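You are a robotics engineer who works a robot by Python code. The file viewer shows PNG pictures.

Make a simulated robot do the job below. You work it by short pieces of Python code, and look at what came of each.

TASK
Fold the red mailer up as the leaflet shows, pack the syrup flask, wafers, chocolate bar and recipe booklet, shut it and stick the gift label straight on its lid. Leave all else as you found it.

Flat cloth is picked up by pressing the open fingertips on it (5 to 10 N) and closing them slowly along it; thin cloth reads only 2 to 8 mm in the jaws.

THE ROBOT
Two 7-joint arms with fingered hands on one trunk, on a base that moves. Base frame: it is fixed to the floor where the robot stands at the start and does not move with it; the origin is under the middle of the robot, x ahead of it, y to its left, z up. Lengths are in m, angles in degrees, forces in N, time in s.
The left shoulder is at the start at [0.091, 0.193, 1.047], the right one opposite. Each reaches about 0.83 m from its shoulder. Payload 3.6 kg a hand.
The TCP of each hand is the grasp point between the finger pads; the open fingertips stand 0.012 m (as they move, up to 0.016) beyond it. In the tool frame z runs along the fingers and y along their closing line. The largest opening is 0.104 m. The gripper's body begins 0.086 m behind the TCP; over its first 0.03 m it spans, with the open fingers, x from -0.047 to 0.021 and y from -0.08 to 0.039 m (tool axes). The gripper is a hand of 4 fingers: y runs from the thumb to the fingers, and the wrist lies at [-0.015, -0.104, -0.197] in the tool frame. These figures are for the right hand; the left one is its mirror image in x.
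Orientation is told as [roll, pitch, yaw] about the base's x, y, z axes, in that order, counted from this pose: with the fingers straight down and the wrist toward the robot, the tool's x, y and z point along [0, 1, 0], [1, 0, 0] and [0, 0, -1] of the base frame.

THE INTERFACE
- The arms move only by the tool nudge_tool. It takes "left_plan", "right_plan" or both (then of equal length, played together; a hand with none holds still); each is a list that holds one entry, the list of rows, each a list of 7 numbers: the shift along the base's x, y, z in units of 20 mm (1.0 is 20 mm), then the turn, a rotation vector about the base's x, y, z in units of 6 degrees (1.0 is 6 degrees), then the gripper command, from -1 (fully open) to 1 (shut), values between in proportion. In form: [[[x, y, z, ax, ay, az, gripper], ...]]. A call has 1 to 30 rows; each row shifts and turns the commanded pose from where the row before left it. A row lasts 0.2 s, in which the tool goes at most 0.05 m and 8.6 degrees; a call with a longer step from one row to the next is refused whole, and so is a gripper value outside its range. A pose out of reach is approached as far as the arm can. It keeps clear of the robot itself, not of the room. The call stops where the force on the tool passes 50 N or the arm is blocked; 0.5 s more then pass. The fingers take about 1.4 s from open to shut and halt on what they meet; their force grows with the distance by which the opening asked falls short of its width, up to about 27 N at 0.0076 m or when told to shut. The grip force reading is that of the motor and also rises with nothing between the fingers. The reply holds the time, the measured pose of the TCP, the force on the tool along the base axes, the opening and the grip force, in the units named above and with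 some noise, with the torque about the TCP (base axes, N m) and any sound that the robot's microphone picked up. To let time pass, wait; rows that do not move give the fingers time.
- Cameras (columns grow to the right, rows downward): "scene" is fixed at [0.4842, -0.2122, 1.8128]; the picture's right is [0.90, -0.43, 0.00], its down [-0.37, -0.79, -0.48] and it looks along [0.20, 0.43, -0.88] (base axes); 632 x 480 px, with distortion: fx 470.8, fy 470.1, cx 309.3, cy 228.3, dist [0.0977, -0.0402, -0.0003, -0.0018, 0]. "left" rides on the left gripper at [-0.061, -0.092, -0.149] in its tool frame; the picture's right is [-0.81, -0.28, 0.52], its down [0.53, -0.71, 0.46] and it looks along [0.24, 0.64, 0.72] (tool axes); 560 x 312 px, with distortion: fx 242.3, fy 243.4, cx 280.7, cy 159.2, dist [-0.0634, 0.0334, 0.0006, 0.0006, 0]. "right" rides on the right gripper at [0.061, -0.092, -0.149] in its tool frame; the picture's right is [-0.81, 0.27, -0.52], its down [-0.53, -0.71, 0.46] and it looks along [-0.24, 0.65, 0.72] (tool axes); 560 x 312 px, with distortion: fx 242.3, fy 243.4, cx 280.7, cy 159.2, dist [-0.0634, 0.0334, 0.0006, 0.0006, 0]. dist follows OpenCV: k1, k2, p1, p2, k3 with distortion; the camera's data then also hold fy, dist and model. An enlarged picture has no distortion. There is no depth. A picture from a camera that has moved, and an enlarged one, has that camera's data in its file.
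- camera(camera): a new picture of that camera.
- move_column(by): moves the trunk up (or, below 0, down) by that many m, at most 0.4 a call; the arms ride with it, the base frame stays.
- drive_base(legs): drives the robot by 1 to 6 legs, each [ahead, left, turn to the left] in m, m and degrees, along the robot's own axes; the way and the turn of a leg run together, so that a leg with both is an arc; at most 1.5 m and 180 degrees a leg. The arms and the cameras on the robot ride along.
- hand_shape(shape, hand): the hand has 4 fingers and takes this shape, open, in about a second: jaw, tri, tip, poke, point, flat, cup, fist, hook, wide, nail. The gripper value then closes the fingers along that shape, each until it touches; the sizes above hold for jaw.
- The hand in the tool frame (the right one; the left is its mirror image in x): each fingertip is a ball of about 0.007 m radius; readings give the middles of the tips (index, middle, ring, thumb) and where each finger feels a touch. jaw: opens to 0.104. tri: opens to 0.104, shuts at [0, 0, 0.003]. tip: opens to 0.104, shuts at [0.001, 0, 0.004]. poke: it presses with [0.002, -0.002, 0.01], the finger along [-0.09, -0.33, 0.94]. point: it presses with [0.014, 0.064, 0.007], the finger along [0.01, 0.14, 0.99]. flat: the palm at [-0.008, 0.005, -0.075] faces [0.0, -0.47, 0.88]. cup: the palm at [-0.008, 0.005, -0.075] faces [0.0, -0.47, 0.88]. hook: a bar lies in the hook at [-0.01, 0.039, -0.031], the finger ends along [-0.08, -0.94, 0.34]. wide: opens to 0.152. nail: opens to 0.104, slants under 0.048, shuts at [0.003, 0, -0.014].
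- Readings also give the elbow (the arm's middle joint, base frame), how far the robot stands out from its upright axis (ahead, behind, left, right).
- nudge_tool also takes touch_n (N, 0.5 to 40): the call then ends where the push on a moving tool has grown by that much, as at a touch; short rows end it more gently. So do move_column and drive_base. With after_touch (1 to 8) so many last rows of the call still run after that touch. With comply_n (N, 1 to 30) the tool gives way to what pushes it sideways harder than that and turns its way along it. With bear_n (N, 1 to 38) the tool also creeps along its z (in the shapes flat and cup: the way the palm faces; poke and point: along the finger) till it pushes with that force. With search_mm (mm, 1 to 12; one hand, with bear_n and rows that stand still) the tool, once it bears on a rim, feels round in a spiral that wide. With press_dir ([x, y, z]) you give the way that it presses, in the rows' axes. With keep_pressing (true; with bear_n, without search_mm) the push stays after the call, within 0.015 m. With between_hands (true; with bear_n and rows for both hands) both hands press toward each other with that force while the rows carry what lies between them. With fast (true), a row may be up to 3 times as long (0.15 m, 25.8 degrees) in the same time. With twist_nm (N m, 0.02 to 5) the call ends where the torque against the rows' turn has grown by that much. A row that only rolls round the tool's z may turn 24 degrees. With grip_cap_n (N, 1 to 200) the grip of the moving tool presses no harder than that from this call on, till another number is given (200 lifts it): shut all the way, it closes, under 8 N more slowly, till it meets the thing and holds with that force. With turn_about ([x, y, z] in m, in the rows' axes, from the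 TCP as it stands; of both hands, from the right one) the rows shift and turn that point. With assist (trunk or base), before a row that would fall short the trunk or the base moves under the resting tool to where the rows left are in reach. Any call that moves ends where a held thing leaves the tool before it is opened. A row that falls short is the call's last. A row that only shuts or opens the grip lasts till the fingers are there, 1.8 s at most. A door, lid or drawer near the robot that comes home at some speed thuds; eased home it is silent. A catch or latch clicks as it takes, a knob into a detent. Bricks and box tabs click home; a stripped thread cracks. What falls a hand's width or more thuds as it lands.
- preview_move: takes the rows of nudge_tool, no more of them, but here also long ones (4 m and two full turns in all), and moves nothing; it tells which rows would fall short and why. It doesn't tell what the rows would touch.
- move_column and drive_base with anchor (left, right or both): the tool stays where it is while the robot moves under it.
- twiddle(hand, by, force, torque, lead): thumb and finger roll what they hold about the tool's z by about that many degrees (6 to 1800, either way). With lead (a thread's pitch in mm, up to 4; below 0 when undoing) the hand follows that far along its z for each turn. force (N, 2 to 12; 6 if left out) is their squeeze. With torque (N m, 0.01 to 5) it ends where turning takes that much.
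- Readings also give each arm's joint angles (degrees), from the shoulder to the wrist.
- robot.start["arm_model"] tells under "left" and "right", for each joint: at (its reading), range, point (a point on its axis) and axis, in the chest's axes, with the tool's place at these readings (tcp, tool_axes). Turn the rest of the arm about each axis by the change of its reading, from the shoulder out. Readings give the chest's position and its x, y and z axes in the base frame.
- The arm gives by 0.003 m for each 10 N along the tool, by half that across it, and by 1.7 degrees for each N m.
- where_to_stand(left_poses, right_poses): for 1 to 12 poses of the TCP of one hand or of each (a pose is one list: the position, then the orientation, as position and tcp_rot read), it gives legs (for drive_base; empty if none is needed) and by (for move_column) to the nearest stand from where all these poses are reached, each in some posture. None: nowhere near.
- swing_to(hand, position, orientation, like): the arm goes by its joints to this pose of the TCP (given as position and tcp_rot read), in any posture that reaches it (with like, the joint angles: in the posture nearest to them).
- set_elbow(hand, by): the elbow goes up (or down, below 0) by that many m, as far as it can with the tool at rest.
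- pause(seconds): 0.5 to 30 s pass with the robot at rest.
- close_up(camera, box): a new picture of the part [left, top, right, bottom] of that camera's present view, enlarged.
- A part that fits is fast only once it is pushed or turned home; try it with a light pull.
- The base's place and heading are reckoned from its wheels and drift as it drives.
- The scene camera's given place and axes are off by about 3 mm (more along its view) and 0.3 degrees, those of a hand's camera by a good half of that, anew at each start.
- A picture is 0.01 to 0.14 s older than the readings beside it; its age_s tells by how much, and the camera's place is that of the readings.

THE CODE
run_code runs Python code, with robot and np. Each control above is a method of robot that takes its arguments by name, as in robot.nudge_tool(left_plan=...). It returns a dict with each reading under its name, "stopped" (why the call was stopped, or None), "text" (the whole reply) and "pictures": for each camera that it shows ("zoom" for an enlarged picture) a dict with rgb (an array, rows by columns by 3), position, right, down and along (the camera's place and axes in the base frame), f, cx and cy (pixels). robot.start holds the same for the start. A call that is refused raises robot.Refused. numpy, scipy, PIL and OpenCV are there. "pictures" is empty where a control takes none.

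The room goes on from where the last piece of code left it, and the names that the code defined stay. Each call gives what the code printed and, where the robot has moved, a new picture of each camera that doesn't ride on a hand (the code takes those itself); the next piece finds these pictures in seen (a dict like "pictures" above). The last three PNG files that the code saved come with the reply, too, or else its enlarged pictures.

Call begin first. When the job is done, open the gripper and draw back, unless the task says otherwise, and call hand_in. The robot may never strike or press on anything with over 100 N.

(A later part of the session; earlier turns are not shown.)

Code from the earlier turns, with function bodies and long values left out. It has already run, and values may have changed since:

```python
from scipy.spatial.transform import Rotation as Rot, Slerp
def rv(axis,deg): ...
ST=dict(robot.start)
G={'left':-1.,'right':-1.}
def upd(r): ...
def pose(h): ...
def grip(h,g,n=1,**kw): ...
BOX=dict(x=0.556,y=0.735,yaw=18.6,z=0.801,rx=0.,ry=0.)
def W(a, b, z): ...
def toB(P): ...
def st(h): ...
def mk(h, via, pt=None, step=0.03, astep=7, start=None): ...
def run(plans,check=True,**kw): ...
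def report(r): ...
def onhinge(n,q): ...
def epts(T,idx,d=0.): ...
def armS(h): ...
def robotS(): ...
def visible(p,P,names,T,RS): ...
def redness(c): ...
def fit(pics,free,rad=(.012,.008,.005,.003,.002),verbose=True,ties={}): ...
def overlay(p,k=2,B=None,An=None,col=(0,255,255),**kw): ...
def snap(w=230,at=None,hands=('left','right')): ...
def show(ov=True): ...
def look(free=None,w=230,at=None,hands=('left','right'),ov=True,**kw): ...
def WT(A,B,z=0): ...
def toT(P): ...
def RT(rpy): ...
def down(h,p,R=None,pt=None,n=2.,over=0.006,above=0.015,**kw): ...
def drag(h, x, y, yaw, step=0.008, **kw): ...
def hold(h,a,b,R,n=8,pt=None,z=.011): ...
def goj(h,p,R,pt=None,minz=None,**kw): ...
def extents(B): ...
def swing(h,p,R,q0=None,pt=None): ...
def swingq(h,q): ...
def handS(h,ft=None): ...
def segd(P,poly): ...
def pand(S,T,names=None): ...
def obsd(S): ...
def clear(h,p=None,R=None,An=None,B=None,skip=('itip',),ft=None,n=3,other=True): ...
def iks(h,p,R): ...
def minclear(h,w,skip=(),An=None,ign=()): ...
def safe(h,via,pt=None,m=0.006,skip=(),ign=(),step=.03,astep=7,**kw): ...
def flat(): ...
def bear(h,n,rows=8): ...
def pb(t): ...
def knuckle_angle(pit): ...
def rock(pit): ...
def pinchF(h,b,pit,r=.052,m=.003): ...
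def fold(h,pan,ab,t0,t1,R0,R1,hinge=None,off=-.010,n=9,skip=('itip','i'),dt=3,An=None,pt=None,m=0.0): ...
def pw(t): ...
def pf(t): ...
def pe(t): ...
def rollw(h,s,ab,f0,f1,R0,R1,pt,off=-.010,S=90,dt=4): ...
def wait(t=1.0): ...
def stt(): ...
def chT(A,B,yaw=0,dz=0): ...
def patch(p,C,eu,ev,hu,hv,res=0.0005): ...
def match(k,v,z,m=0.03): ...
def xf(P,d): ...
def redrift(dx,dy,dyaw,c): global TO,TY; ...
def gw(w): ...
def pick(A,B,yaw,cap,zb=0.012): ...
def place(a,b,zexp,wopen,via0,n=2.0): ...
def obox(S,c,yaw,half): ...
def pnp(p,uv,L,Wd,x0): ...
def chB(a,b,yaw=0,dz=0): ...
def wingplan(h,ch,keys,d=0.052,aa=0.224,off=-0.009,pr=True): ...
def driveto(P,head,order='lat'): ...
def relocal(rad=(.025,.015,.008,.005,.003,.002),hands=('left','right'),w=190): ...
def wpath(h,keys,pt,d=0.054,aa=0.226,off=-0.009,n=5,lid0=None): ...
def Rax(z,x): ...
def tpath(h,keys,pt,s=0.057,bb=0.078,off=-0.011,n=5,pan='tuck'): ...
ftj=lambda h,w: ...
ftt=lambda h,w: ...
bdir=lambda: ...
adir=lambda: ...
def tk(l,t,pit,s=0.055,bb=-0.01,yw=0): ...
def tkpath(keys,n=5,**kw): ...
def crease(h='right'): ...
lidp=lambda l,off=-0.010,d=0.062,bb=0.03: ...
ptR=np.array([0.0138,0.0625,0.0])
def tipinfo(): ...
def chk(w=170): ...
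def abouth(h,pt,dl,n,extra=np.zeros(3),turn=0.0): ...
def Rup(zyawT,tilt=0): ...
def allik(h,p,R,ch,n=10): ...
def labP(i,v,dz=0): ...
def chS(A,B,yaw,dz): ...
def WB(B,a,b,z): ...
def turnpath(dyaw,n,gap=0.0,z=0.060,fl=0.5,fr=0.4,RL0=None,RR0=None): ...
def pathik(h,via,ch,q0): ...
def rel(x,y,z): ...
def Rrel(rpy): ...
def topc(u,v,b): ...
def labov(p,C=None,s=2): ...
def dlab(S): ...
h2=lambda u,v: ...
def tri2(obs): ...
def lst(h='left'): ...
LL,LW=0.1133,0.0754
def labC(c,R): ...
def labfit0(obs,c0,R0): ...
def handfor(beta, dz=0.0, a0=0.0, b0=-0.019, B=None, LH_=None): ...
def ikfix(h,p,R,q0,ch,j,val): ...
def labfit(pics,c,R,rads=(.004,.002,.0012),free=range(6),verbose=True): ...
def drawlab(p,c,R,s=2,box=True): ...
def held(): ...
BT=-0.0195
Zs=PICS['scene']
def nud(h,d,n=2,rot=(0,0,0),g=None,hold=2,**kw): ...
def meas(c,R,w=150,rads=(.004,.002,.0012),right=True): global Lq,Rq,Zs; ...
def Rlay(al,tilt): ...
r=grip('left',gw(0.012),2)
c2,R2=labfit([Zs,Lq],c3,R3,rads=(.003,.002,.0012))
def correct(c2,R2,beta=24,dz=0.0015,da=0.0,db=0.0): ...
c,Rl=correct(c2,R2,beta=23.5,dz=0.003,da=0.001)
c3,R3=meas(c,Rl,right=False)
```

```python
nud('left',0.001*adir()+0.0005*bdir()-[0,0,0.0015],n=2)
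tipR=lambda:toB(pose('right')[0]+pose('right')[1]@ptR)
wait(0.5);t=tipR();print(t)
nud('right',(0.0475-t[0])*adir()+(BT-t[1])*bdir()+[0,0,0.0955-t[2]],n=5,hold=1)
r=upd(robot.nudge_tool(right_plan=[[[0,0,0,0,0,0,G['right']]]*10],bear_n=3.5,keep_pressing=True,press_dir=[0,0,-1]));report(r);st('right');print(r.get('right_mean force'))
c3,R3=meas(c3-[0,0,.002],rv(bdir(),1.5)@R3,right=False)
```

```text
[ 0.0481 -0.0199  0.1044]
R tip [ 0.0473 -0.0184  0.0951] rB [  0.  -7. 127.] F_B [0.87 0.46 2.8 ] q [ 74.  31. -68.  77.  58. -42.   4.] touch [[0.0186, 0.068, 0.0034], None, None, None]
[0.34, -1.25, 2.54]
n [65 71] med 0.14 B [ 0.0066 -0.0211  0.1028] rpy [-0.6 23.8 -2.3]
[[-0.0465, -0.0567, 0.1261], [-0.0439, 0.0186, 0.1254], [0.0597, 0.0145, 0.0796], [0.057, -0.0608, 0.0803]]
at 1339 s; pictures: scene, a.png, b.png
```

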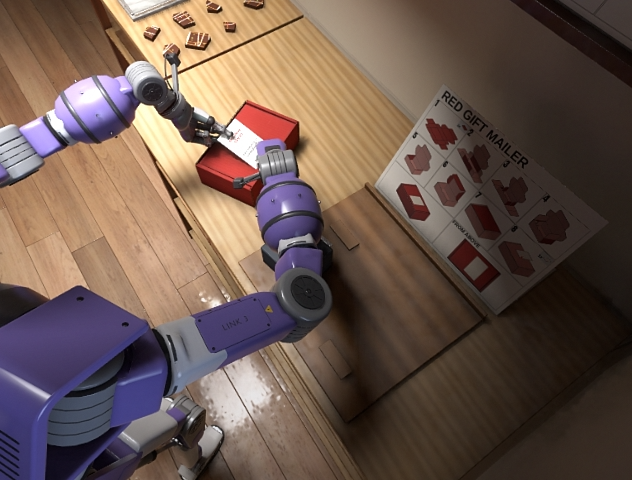

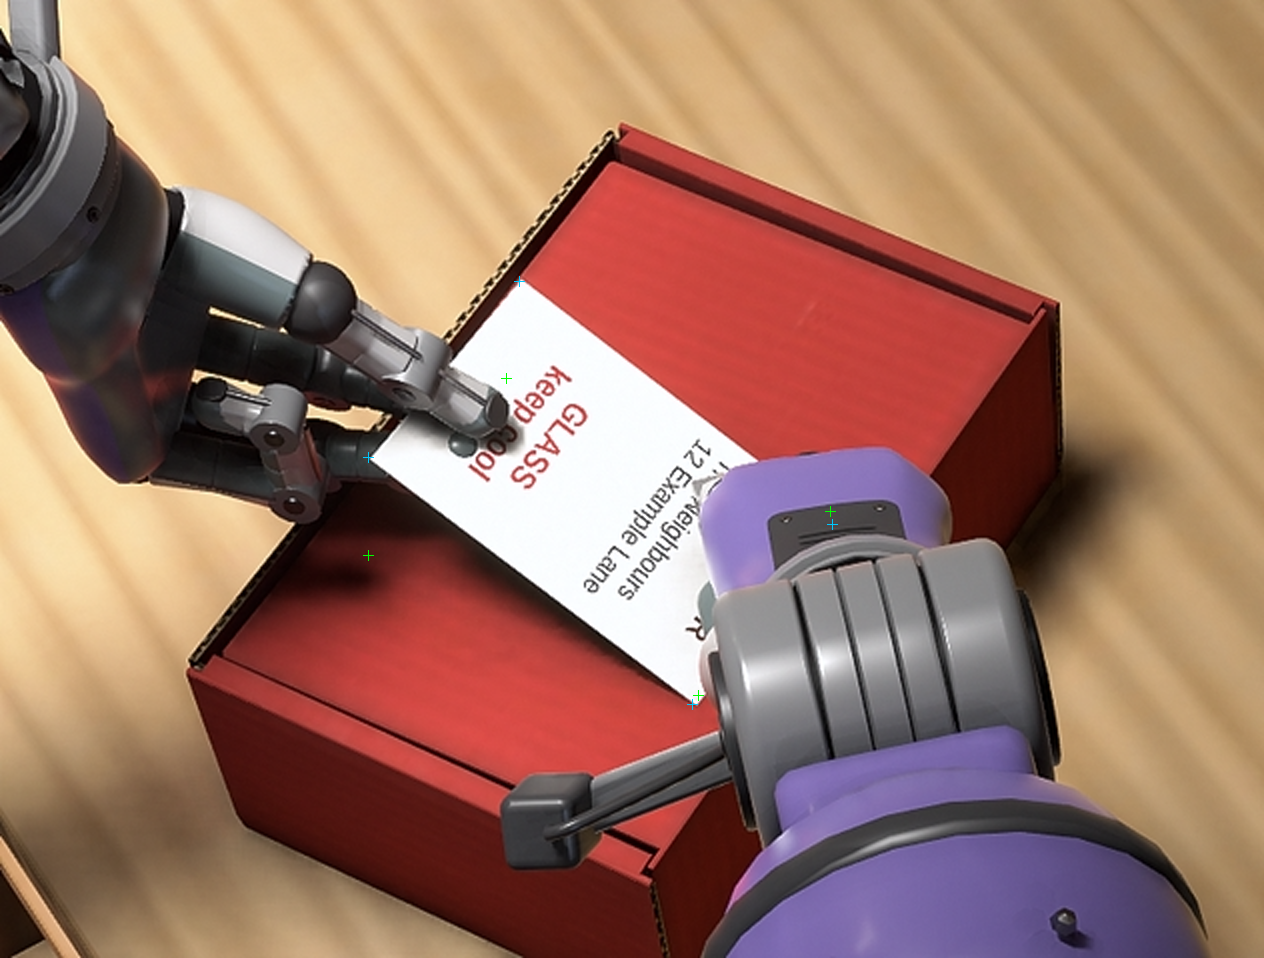

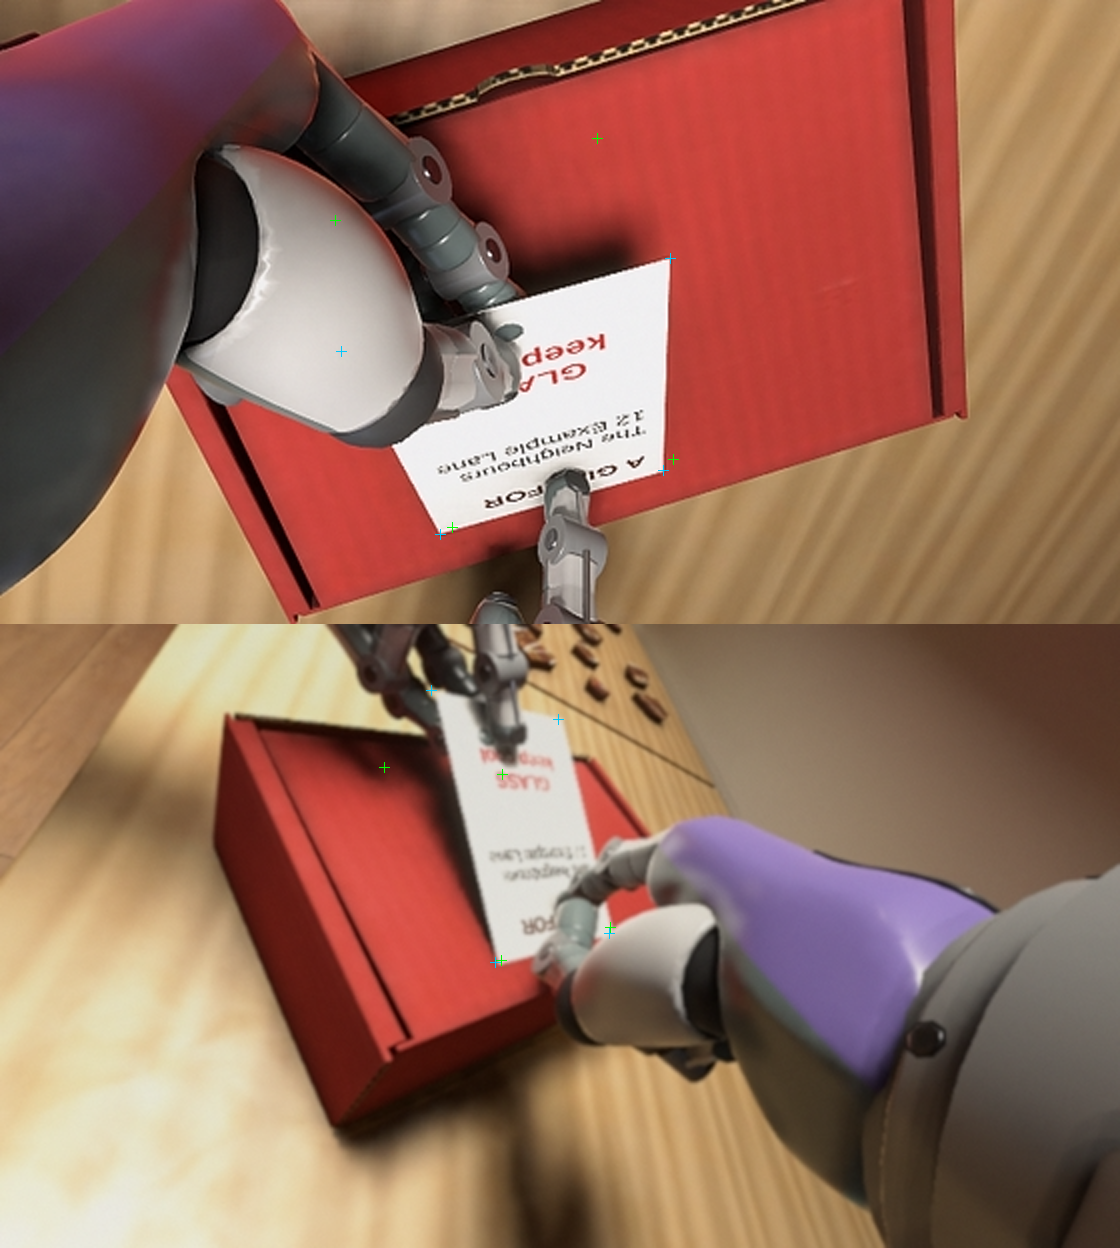

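```python
def pin(d,n=6,f=3.5,hold=4):
    rows=[[float(x) for x in np.r_[np.array(d)/0.02/n,0,0,0,G['right']]]]*n+[[0,0,0,0,0,0,G['right']]]*hold
    r=upd(robot.nudge_tool(right_plan=[rows],bear_n=f,keep_pressing=True,press_dir=[0,0,-1]));report(r);st('right');print(r.get('right_mean force'),r.get('heard'));return r
pin(0.0035*bdir())
c3,R3=meas(c3+0.001*bdir(),rv([0,0,1],1)@R3,right=False)
```

```text
R tip [ 0.0471 -0.0151  0.095 ] rB [  0.  -7. 127.] F_B [ 1.68 -2.23  3.3 ] q [ 74.  30. -68.  76.  59. -42.   3.] touch [[0.0194, 0.0692, 0.0052], None, None, None]
[0.01, -1.02, 2.94] None
n [65 71] med 0.15 B [ 0.0064 -0.021   0.1028] rpy [-0.9 23.8 -2.1]
[[-0.0466, -0.0568, 0.1263], [-0.0443, 0.0186, 0.1252], [0.0593, 0.0148, 0.0793], [0.057, -0.0606, 0.0805]]
at 1342 s; pictures: scene, a.png, b.png
```

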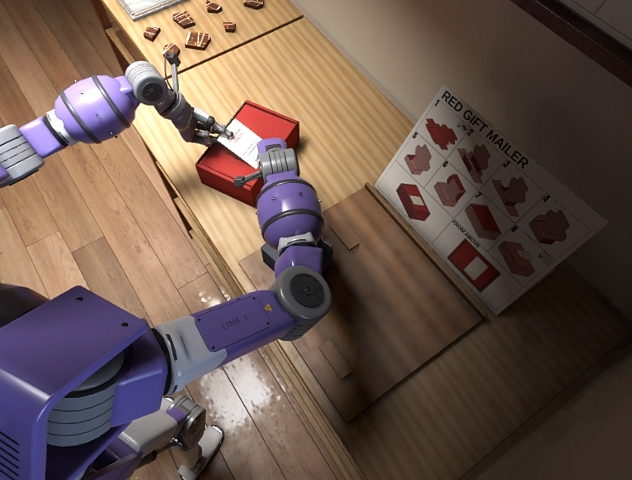

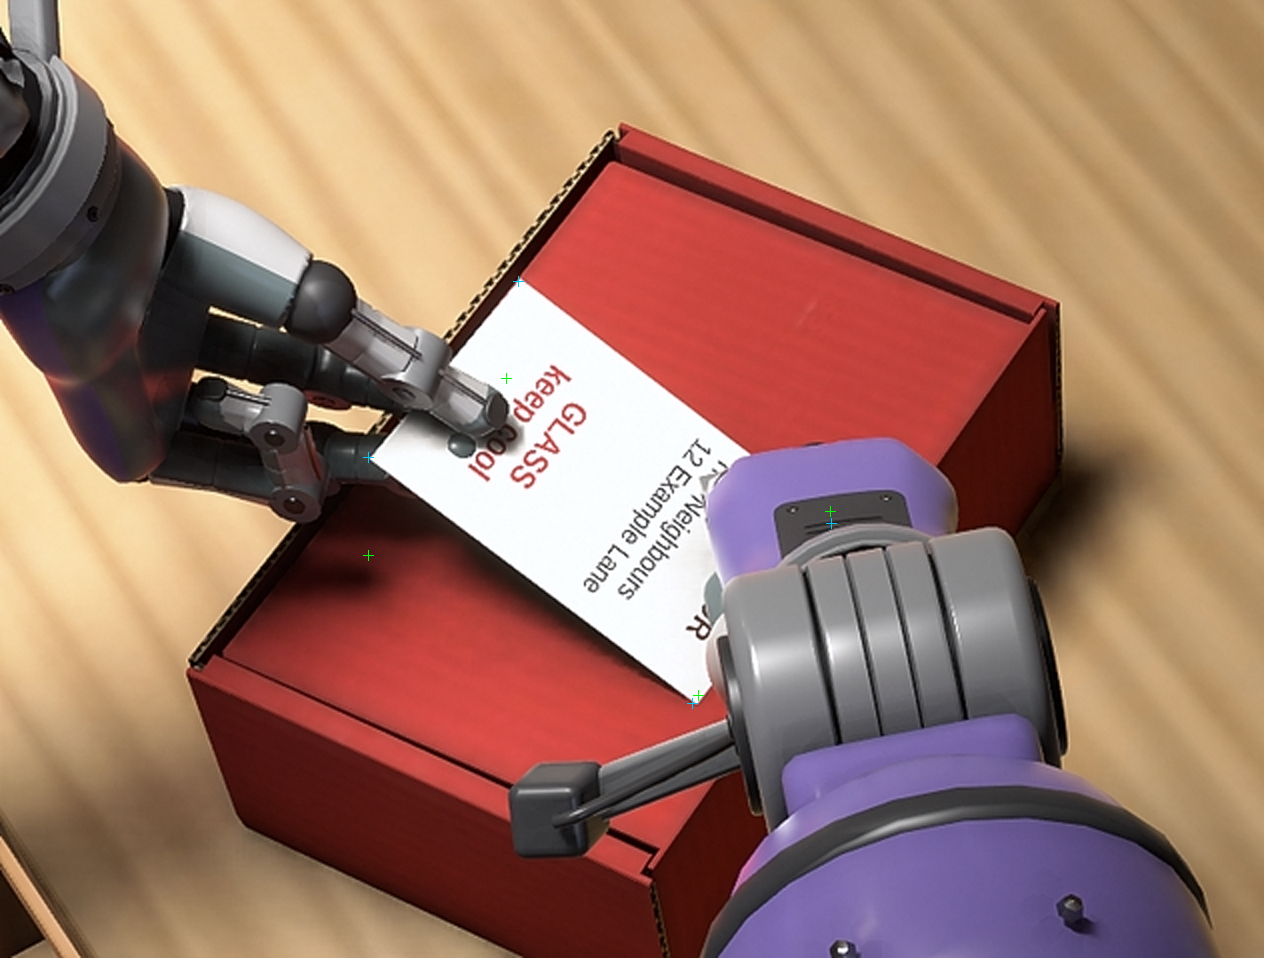

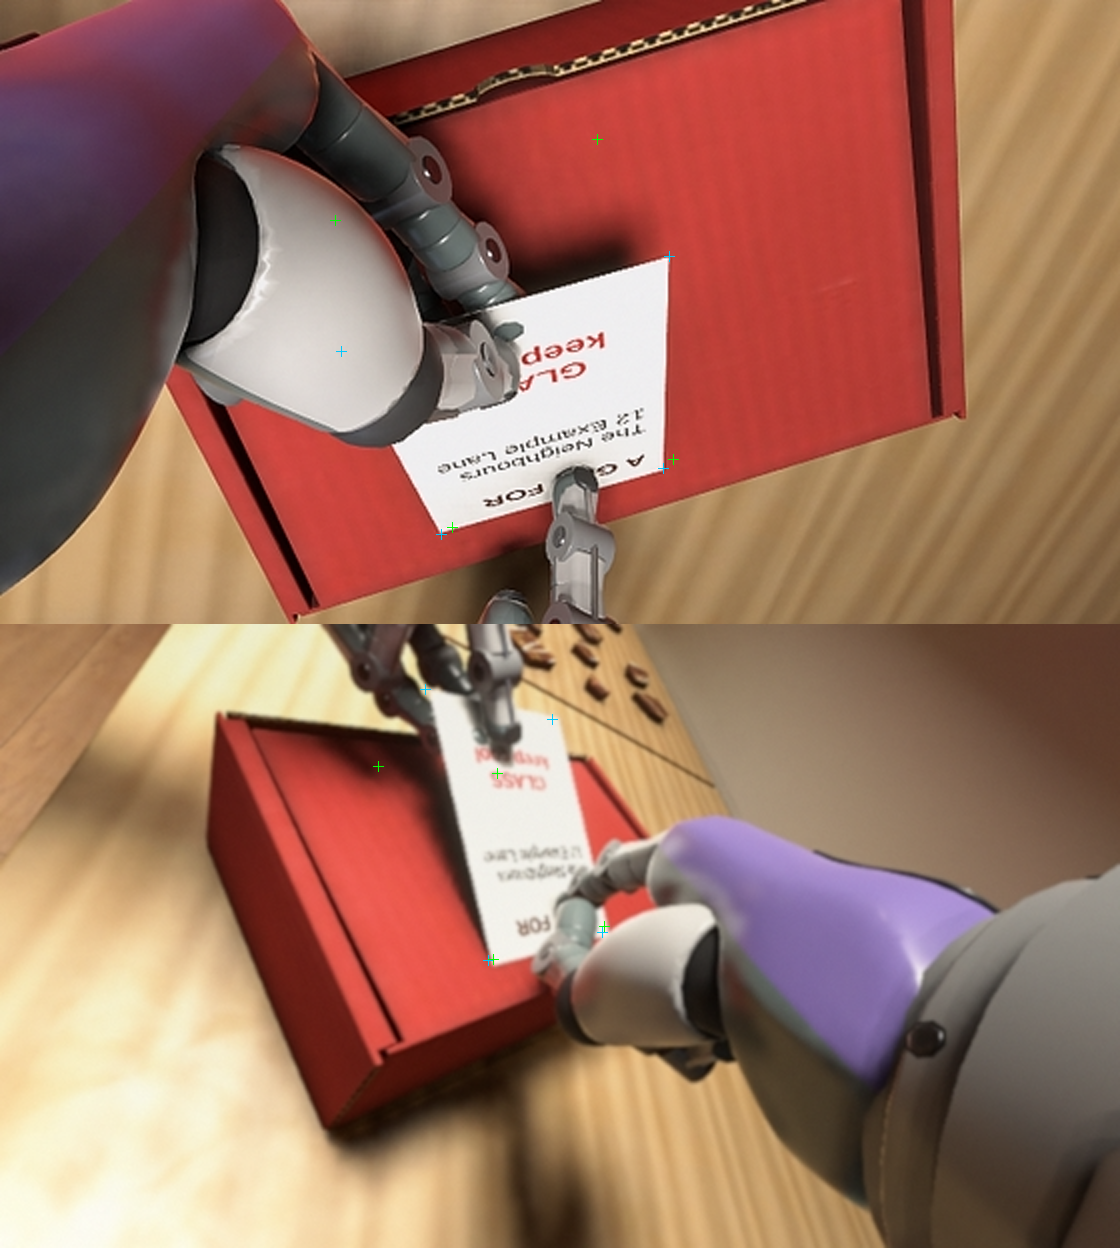

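```python
nud('right',[0,0,0.004],n=2,hold=0);nud('right',-0.004*bdir()+0.001*adir(),n=2,hold=0)
nud('left',-0.001*adir(),n=3,rot=[0,0,2.0],hold=3)
c3,R3=meas(c3+0.0015*bdir()-0.001*adir(),rv([0,0,1],2)@R3,right=False)
pin([0,0,-0.002],n=3,hold=9)
c3,R3=meas(c3,R3,right=False)
```

```text
n [65 59] med 0.11 B [ 0.006  -0.0209  0.1029] rpy [-1.5 23.7 -2. ]
[[-0.0467, -0.0568, 0.1267], [-0.0449, 0.0186, 0.1248], [0.0588, 0.015, 0.0792], [0.057, -0.0603, 0.081]]
R tip [ 0.0479 -0.0189  0.0937] rB [  0.  -7. 127.] F_B [ 1.47 -0.4   3.6 ] q [ 74.  31. -67.  77.  58. -42.   4.] touch [[0.0183, 0.0674, 0.0051], None, None, None]
[-0.32, -1.39, 3.51] None
n [66 70] med 0.11 B [ 0.0047 -0.0205  0.1013] rpy [-0.3 23.  -2. ]
[[-0.0487, -0.0563, 0.1236], [-0.0462, 0.0191, 0.1232], [0.0581, 0.0154, 0.0791], [0.0556, -0.06, 0.0794]]
at 1348 s; pictures: scene, a.png, b.png
```

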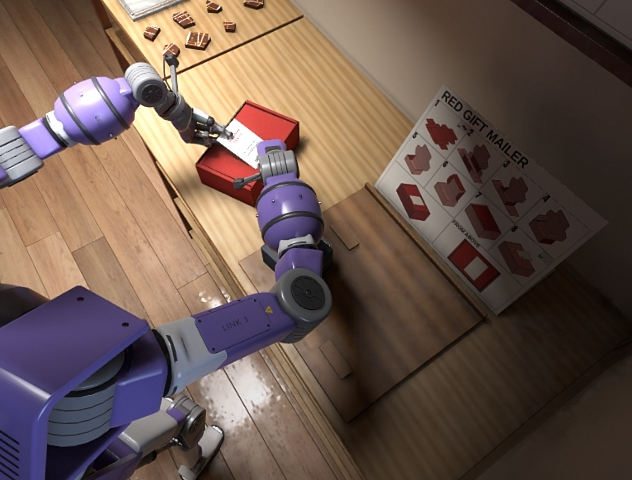

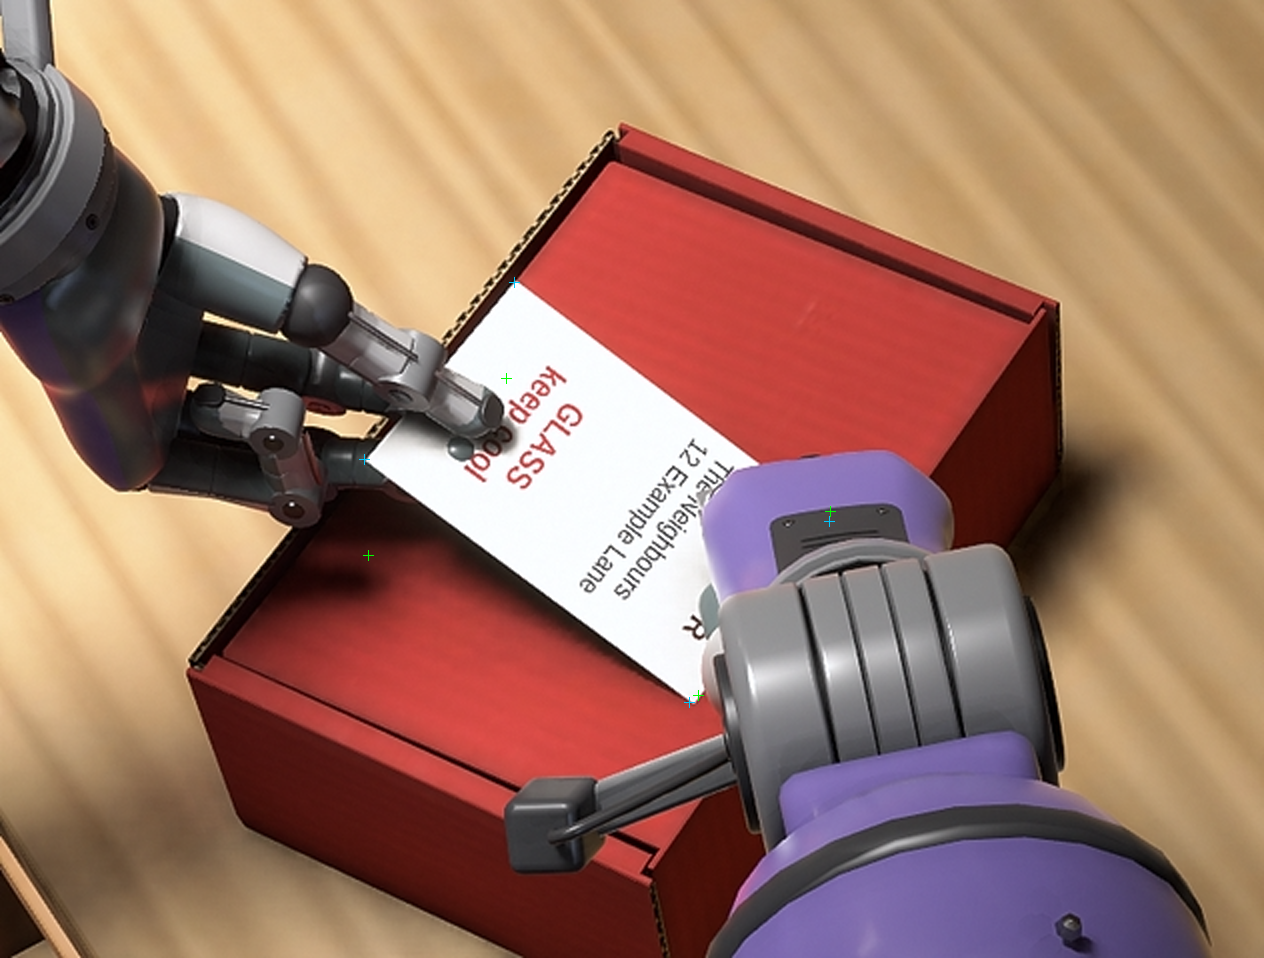

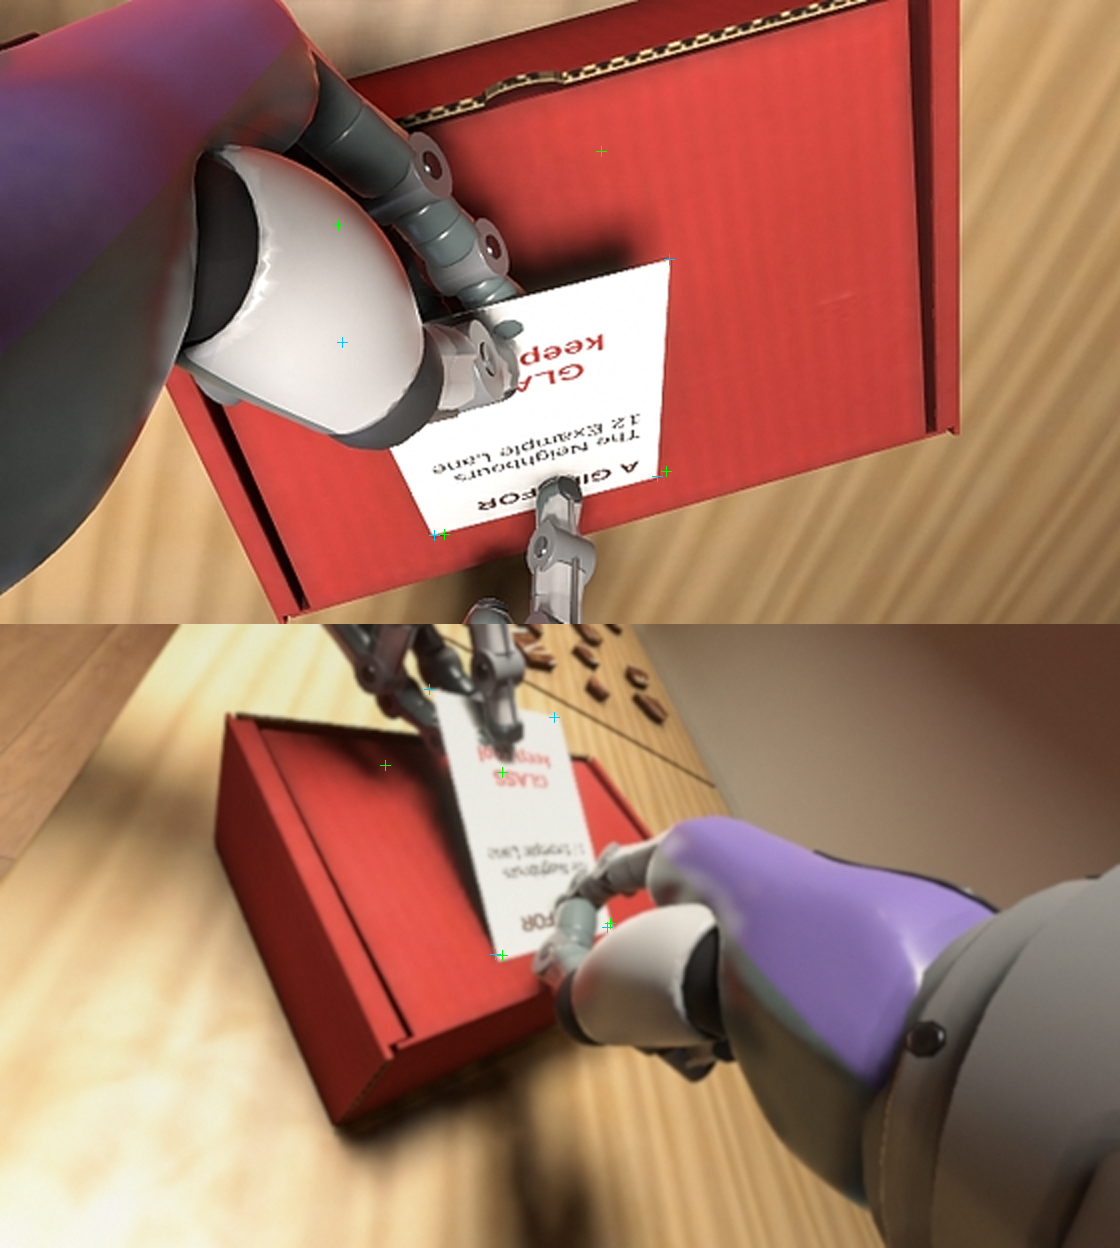

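```python
r=nud('left',-0.0033*bdir(),n=6,hold=3);lst();print(r.get('right_mean force'),[k for k in r if 'still' in k])
c3,R3=meas(c3-0.0015*bdir(),rv([0,0,1],1.6)@R3,right=False)
```

```text
T [ 0.16   -0.0938  0.1223] w 0.0 gf 6.4 F_T [-0.2   0.04  0.8 ] tips [[-0.0097, 0.0052, 0.0041], [0.0089, 0.0048, 0.0047], [0.0248, -0.0039, -0.0662], [0.0, -0.0055, 0.0033]] touch [[-0.0093, -0.0012, 0.0027], [0.0085, -0.0007, 0.0043], None, [-0.0001, -0.001, 0.0029]]
[0.13, -0.45, 3.26] ['right_still pressing with']
n [65 71] med 0.12 B [ 0.0045 -0.0223  0.1029] rpy [-0.4 23.7 -0.8]
[[-0.0478, -0.0592, 0.1259], [-0.0469, 0.0162, 0.1254], [0.0568, 0.0147, 0.0799], [0.056, -0.0607, 0.0804]]
at 1350 s; pictures: scene, a.png, b.png
```

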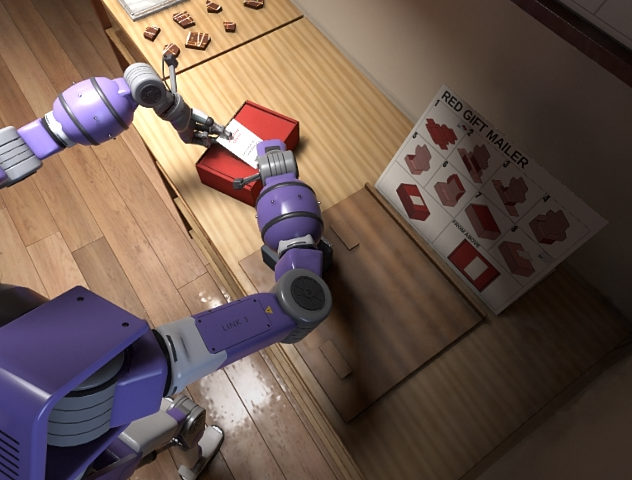

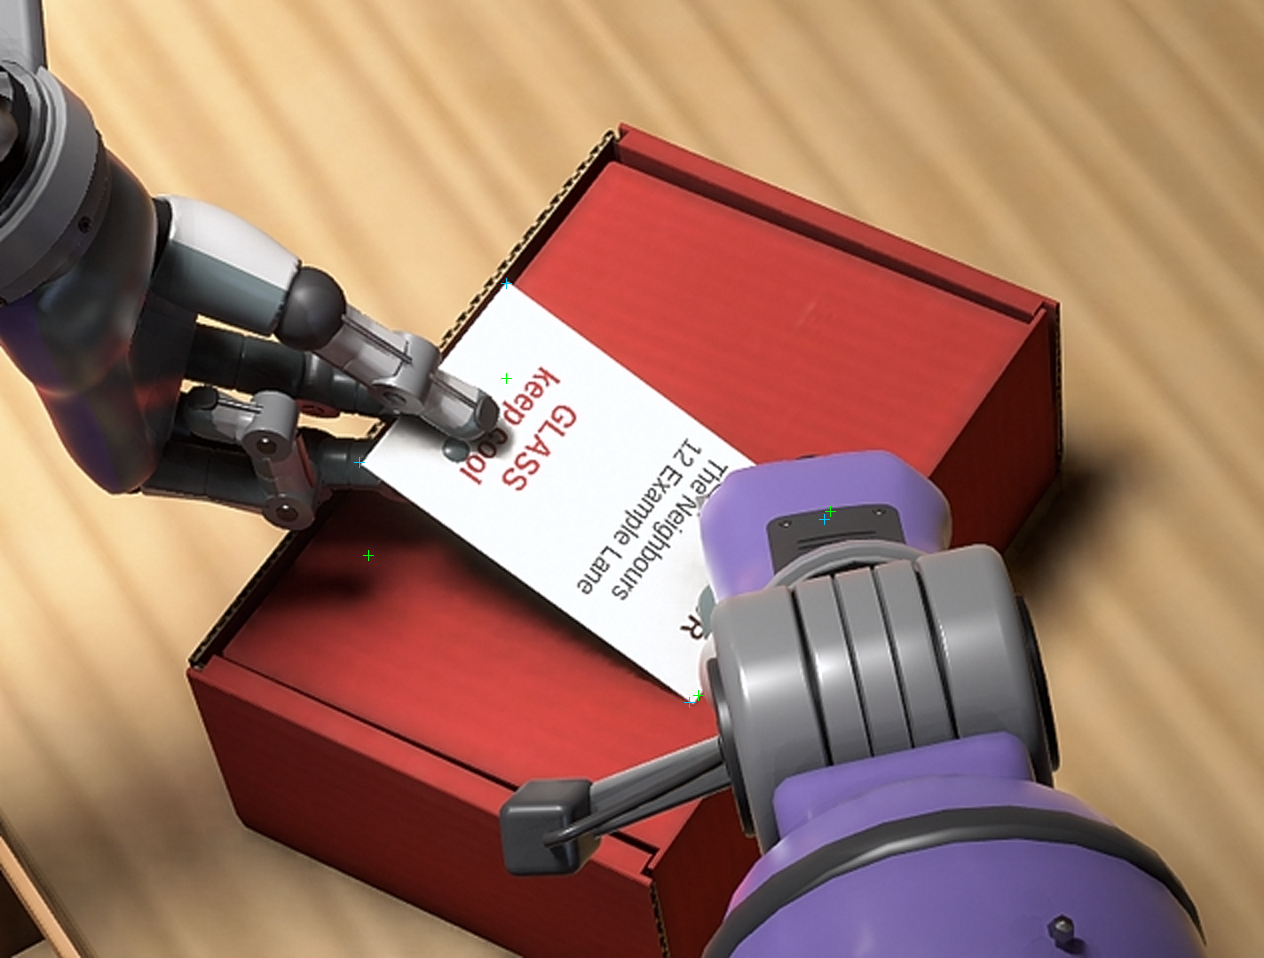

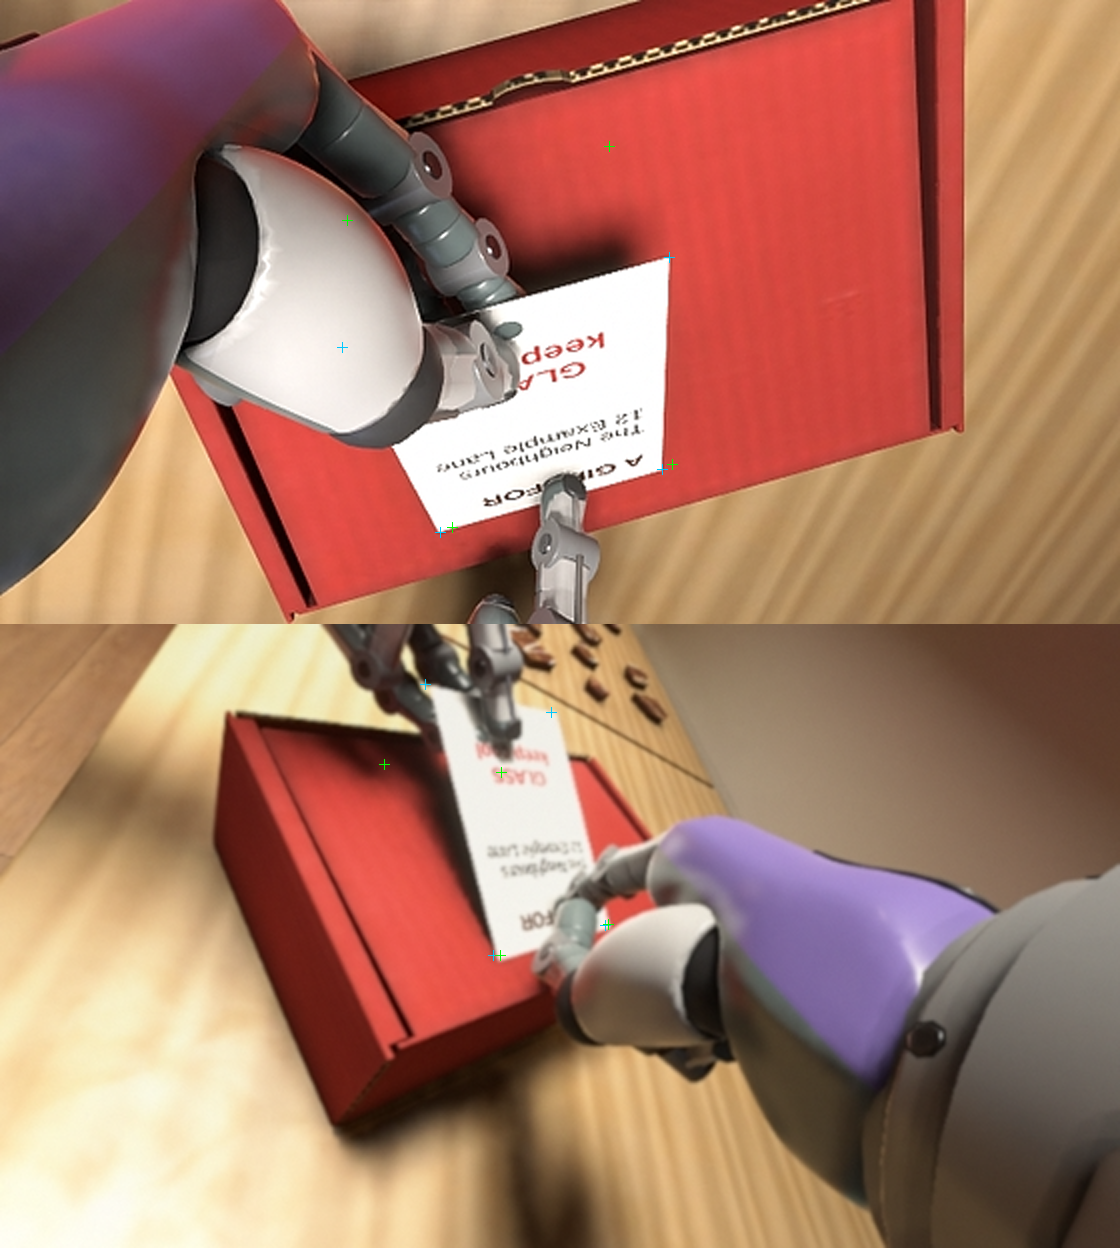

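```python
for wd in (0.0005,0.004,0.0075,0.011):
    r=grip('left',gw(wd),4);print(wd,ST['left_grip_width'],ST['left_gripper_force'],r.get('right_mean force'),r.get('left_touch'),tipR().round(4))
lst()
c3,R3=meas(c3-[0,0,0.003],rv(bdir(),-3)@R3,right=False,rads=(.005,.003,.002,.0012))
```

```text
0.0005 0.0 6.4 [0.32, -0.82, 3.32] [[-0.0094, -0.0009, 0.0029], [0.0093, -0.0001, 0.004], None, [-0.0003, -0.0011, 0.0031]] [ 0.0475 -0.019   0.0938]
0.004 0.0035 0.1 [0.5, -1.2, 3.04] [None, [0.0089, 0.0028, 0.0036], None, None] [ 0.0473 -0.02    0.0919]
0.0075 0.0068 0.0 [0.01, -0.22, 3.5] [[-0.0079, 0.004, 0.0027], [0.0093, 0.004, 0.0024], None, None] [ 0.0474 -0.0201  0.0917]
0.011 0.0107 0.1 [0.34, -0.68, 3.43] [None, [0.0083, 0.0077, 0.003], None, None] [ 0.0475 -0.0199  0.0915]
T [ 0.16   -0.0939  0.1222] w 0.0107 gf 0.1 F_T [ 0.31  0.55 -0.6 ] tips [[-0.009, 0.0132, 0.0049], [0.0085, 0.0132, 0.0043], [0.0256, -0.0068, -0.0552], [0.0001, -0.0132, 0.0024]] touch [None, [0.0083, 0.0077, 0.003], None, None]
n [67 69] med 0.1 B [ 0.0019 -0.0221  0.0995] rpy [-0.3 19.9 -0.7]
[[-0.0517, -0.0591, 0.119], [-0.0509, 0.0162, 0.1186], [0.0556, 0.015, 0.08], [0.0548, -0.0604, 0.0804]]
at 1355 s; pictures: scene, a.png, b.png
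```

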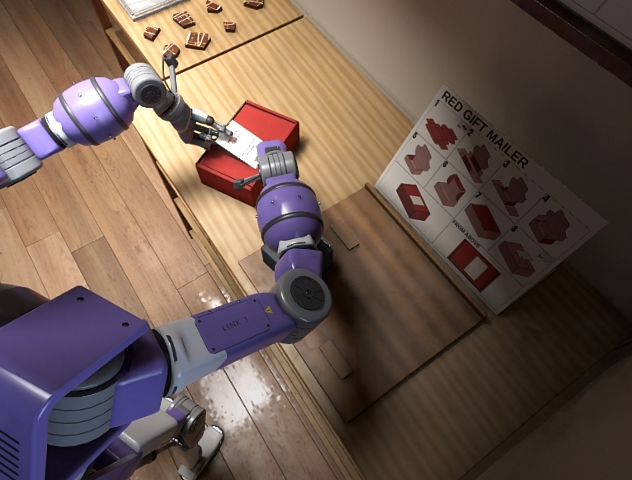

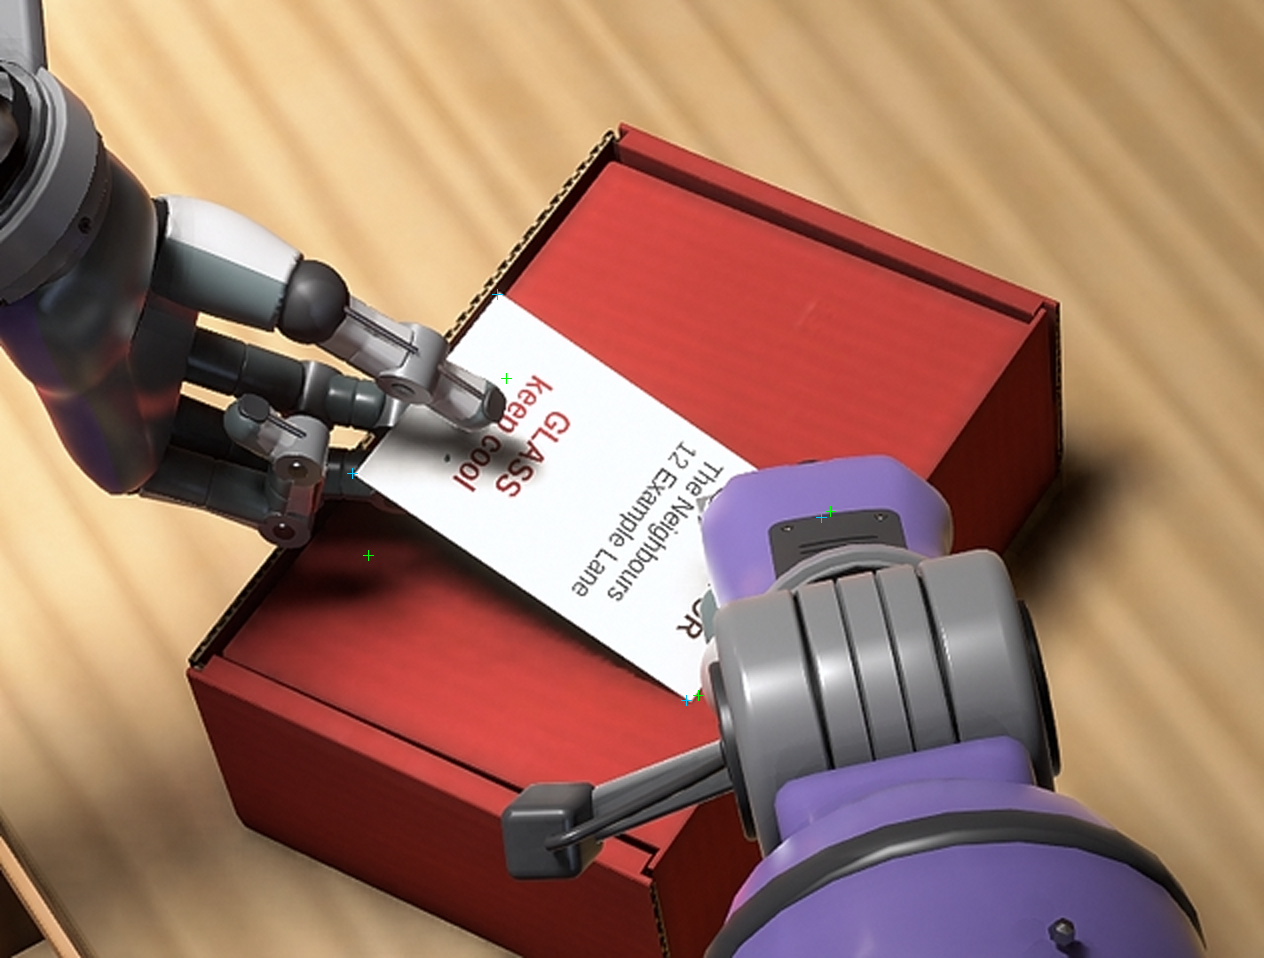

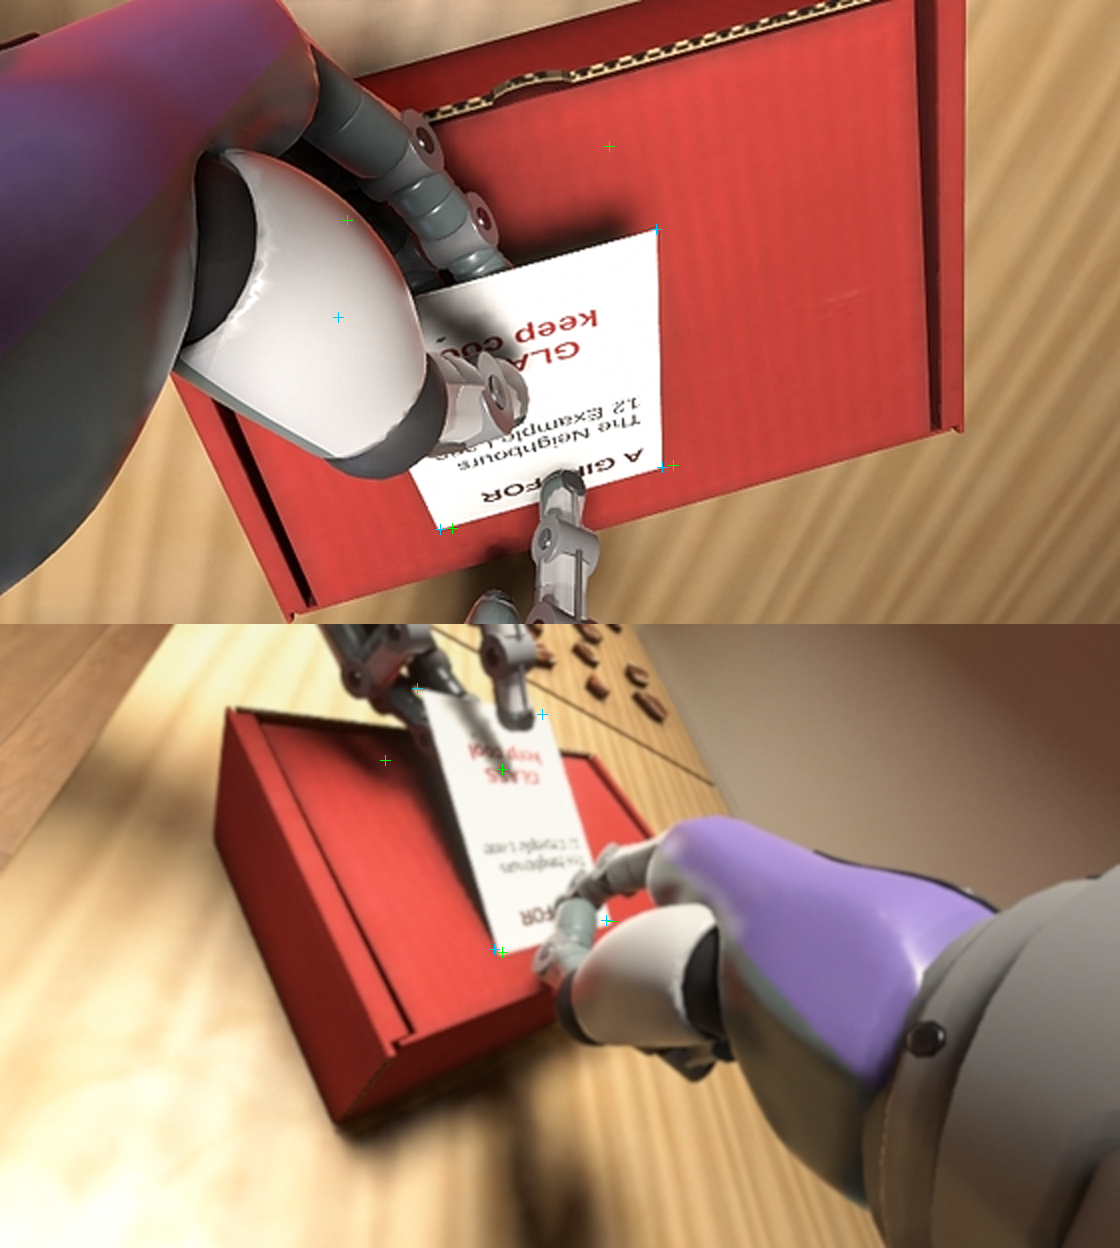

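```python
p,R=pose('left');ptM=np.array(ST['left_fingertips'][1]);m0=toB(p+R@ptM);print(m0)
bm=m0[1]
via=[(W(-0.0435,bm,0.101),Rlay(14,36)),(W(-0.047,bm,0.094),Rlay(8,44)),(W(-0.049,bm,0.0905),Rlay(5,50))]
w=mk('left',via,pt=ptM,step=0.002,astep=1.5);print(len(w),minclear('left',w))
r=run({'left':w},touch_n=3);lst();print(r.get('right_wrist_force'),r.get('heard'),tipR(),toB(pose('left')[0]+pose('left')[1]@ptM))
Rl=rv([0,0,1],BOX['yaw']-0.7)@rv([0,1,0],10);c=W(0.055,-0.0225,0.080)-Rl@[LL/2,0,0]
c3,R3=meas(c,Rl,right=False,rads=(.006,.004,.002,.0012))
```

```text
[-0.0352 -0.0393  0.1075]
21 (0.0044, 'F', 'm', 0, 21)
T [ 0.1584 -0.0884  0.1031] w 0.0103 gf 0.0 F_T [-0.07 -0.39 -1.5 ] tips [[-0.0077, 0.0128, 0.0044], [0.0089, 0.0123, 0.0041], [0.0256, -0.0068, -0.0552], [0.0001, -0.0132, 0.0024]] touch [[-0.0088, 0.0119, -0.0065], None, None, None]
[-0.4, -0.5, 2.5] None [ 0.0475 -0.0199  0.0881] [-0.0482 -0.0392  0.0908]
n [50 45] med 0.06 B [-0.001  -0.0221  0.0905] rpy [ 1.   9.1 -0.5]
[[-0.0573, -0.0594, 0.0988], [-0.0565, 0.016, 0.1001], [0.0554, 0.0151, 0.0821], [0.0545, -0.0603, 0.0809]]
at 1360 s; pictures: scene, a.png, b.png
```

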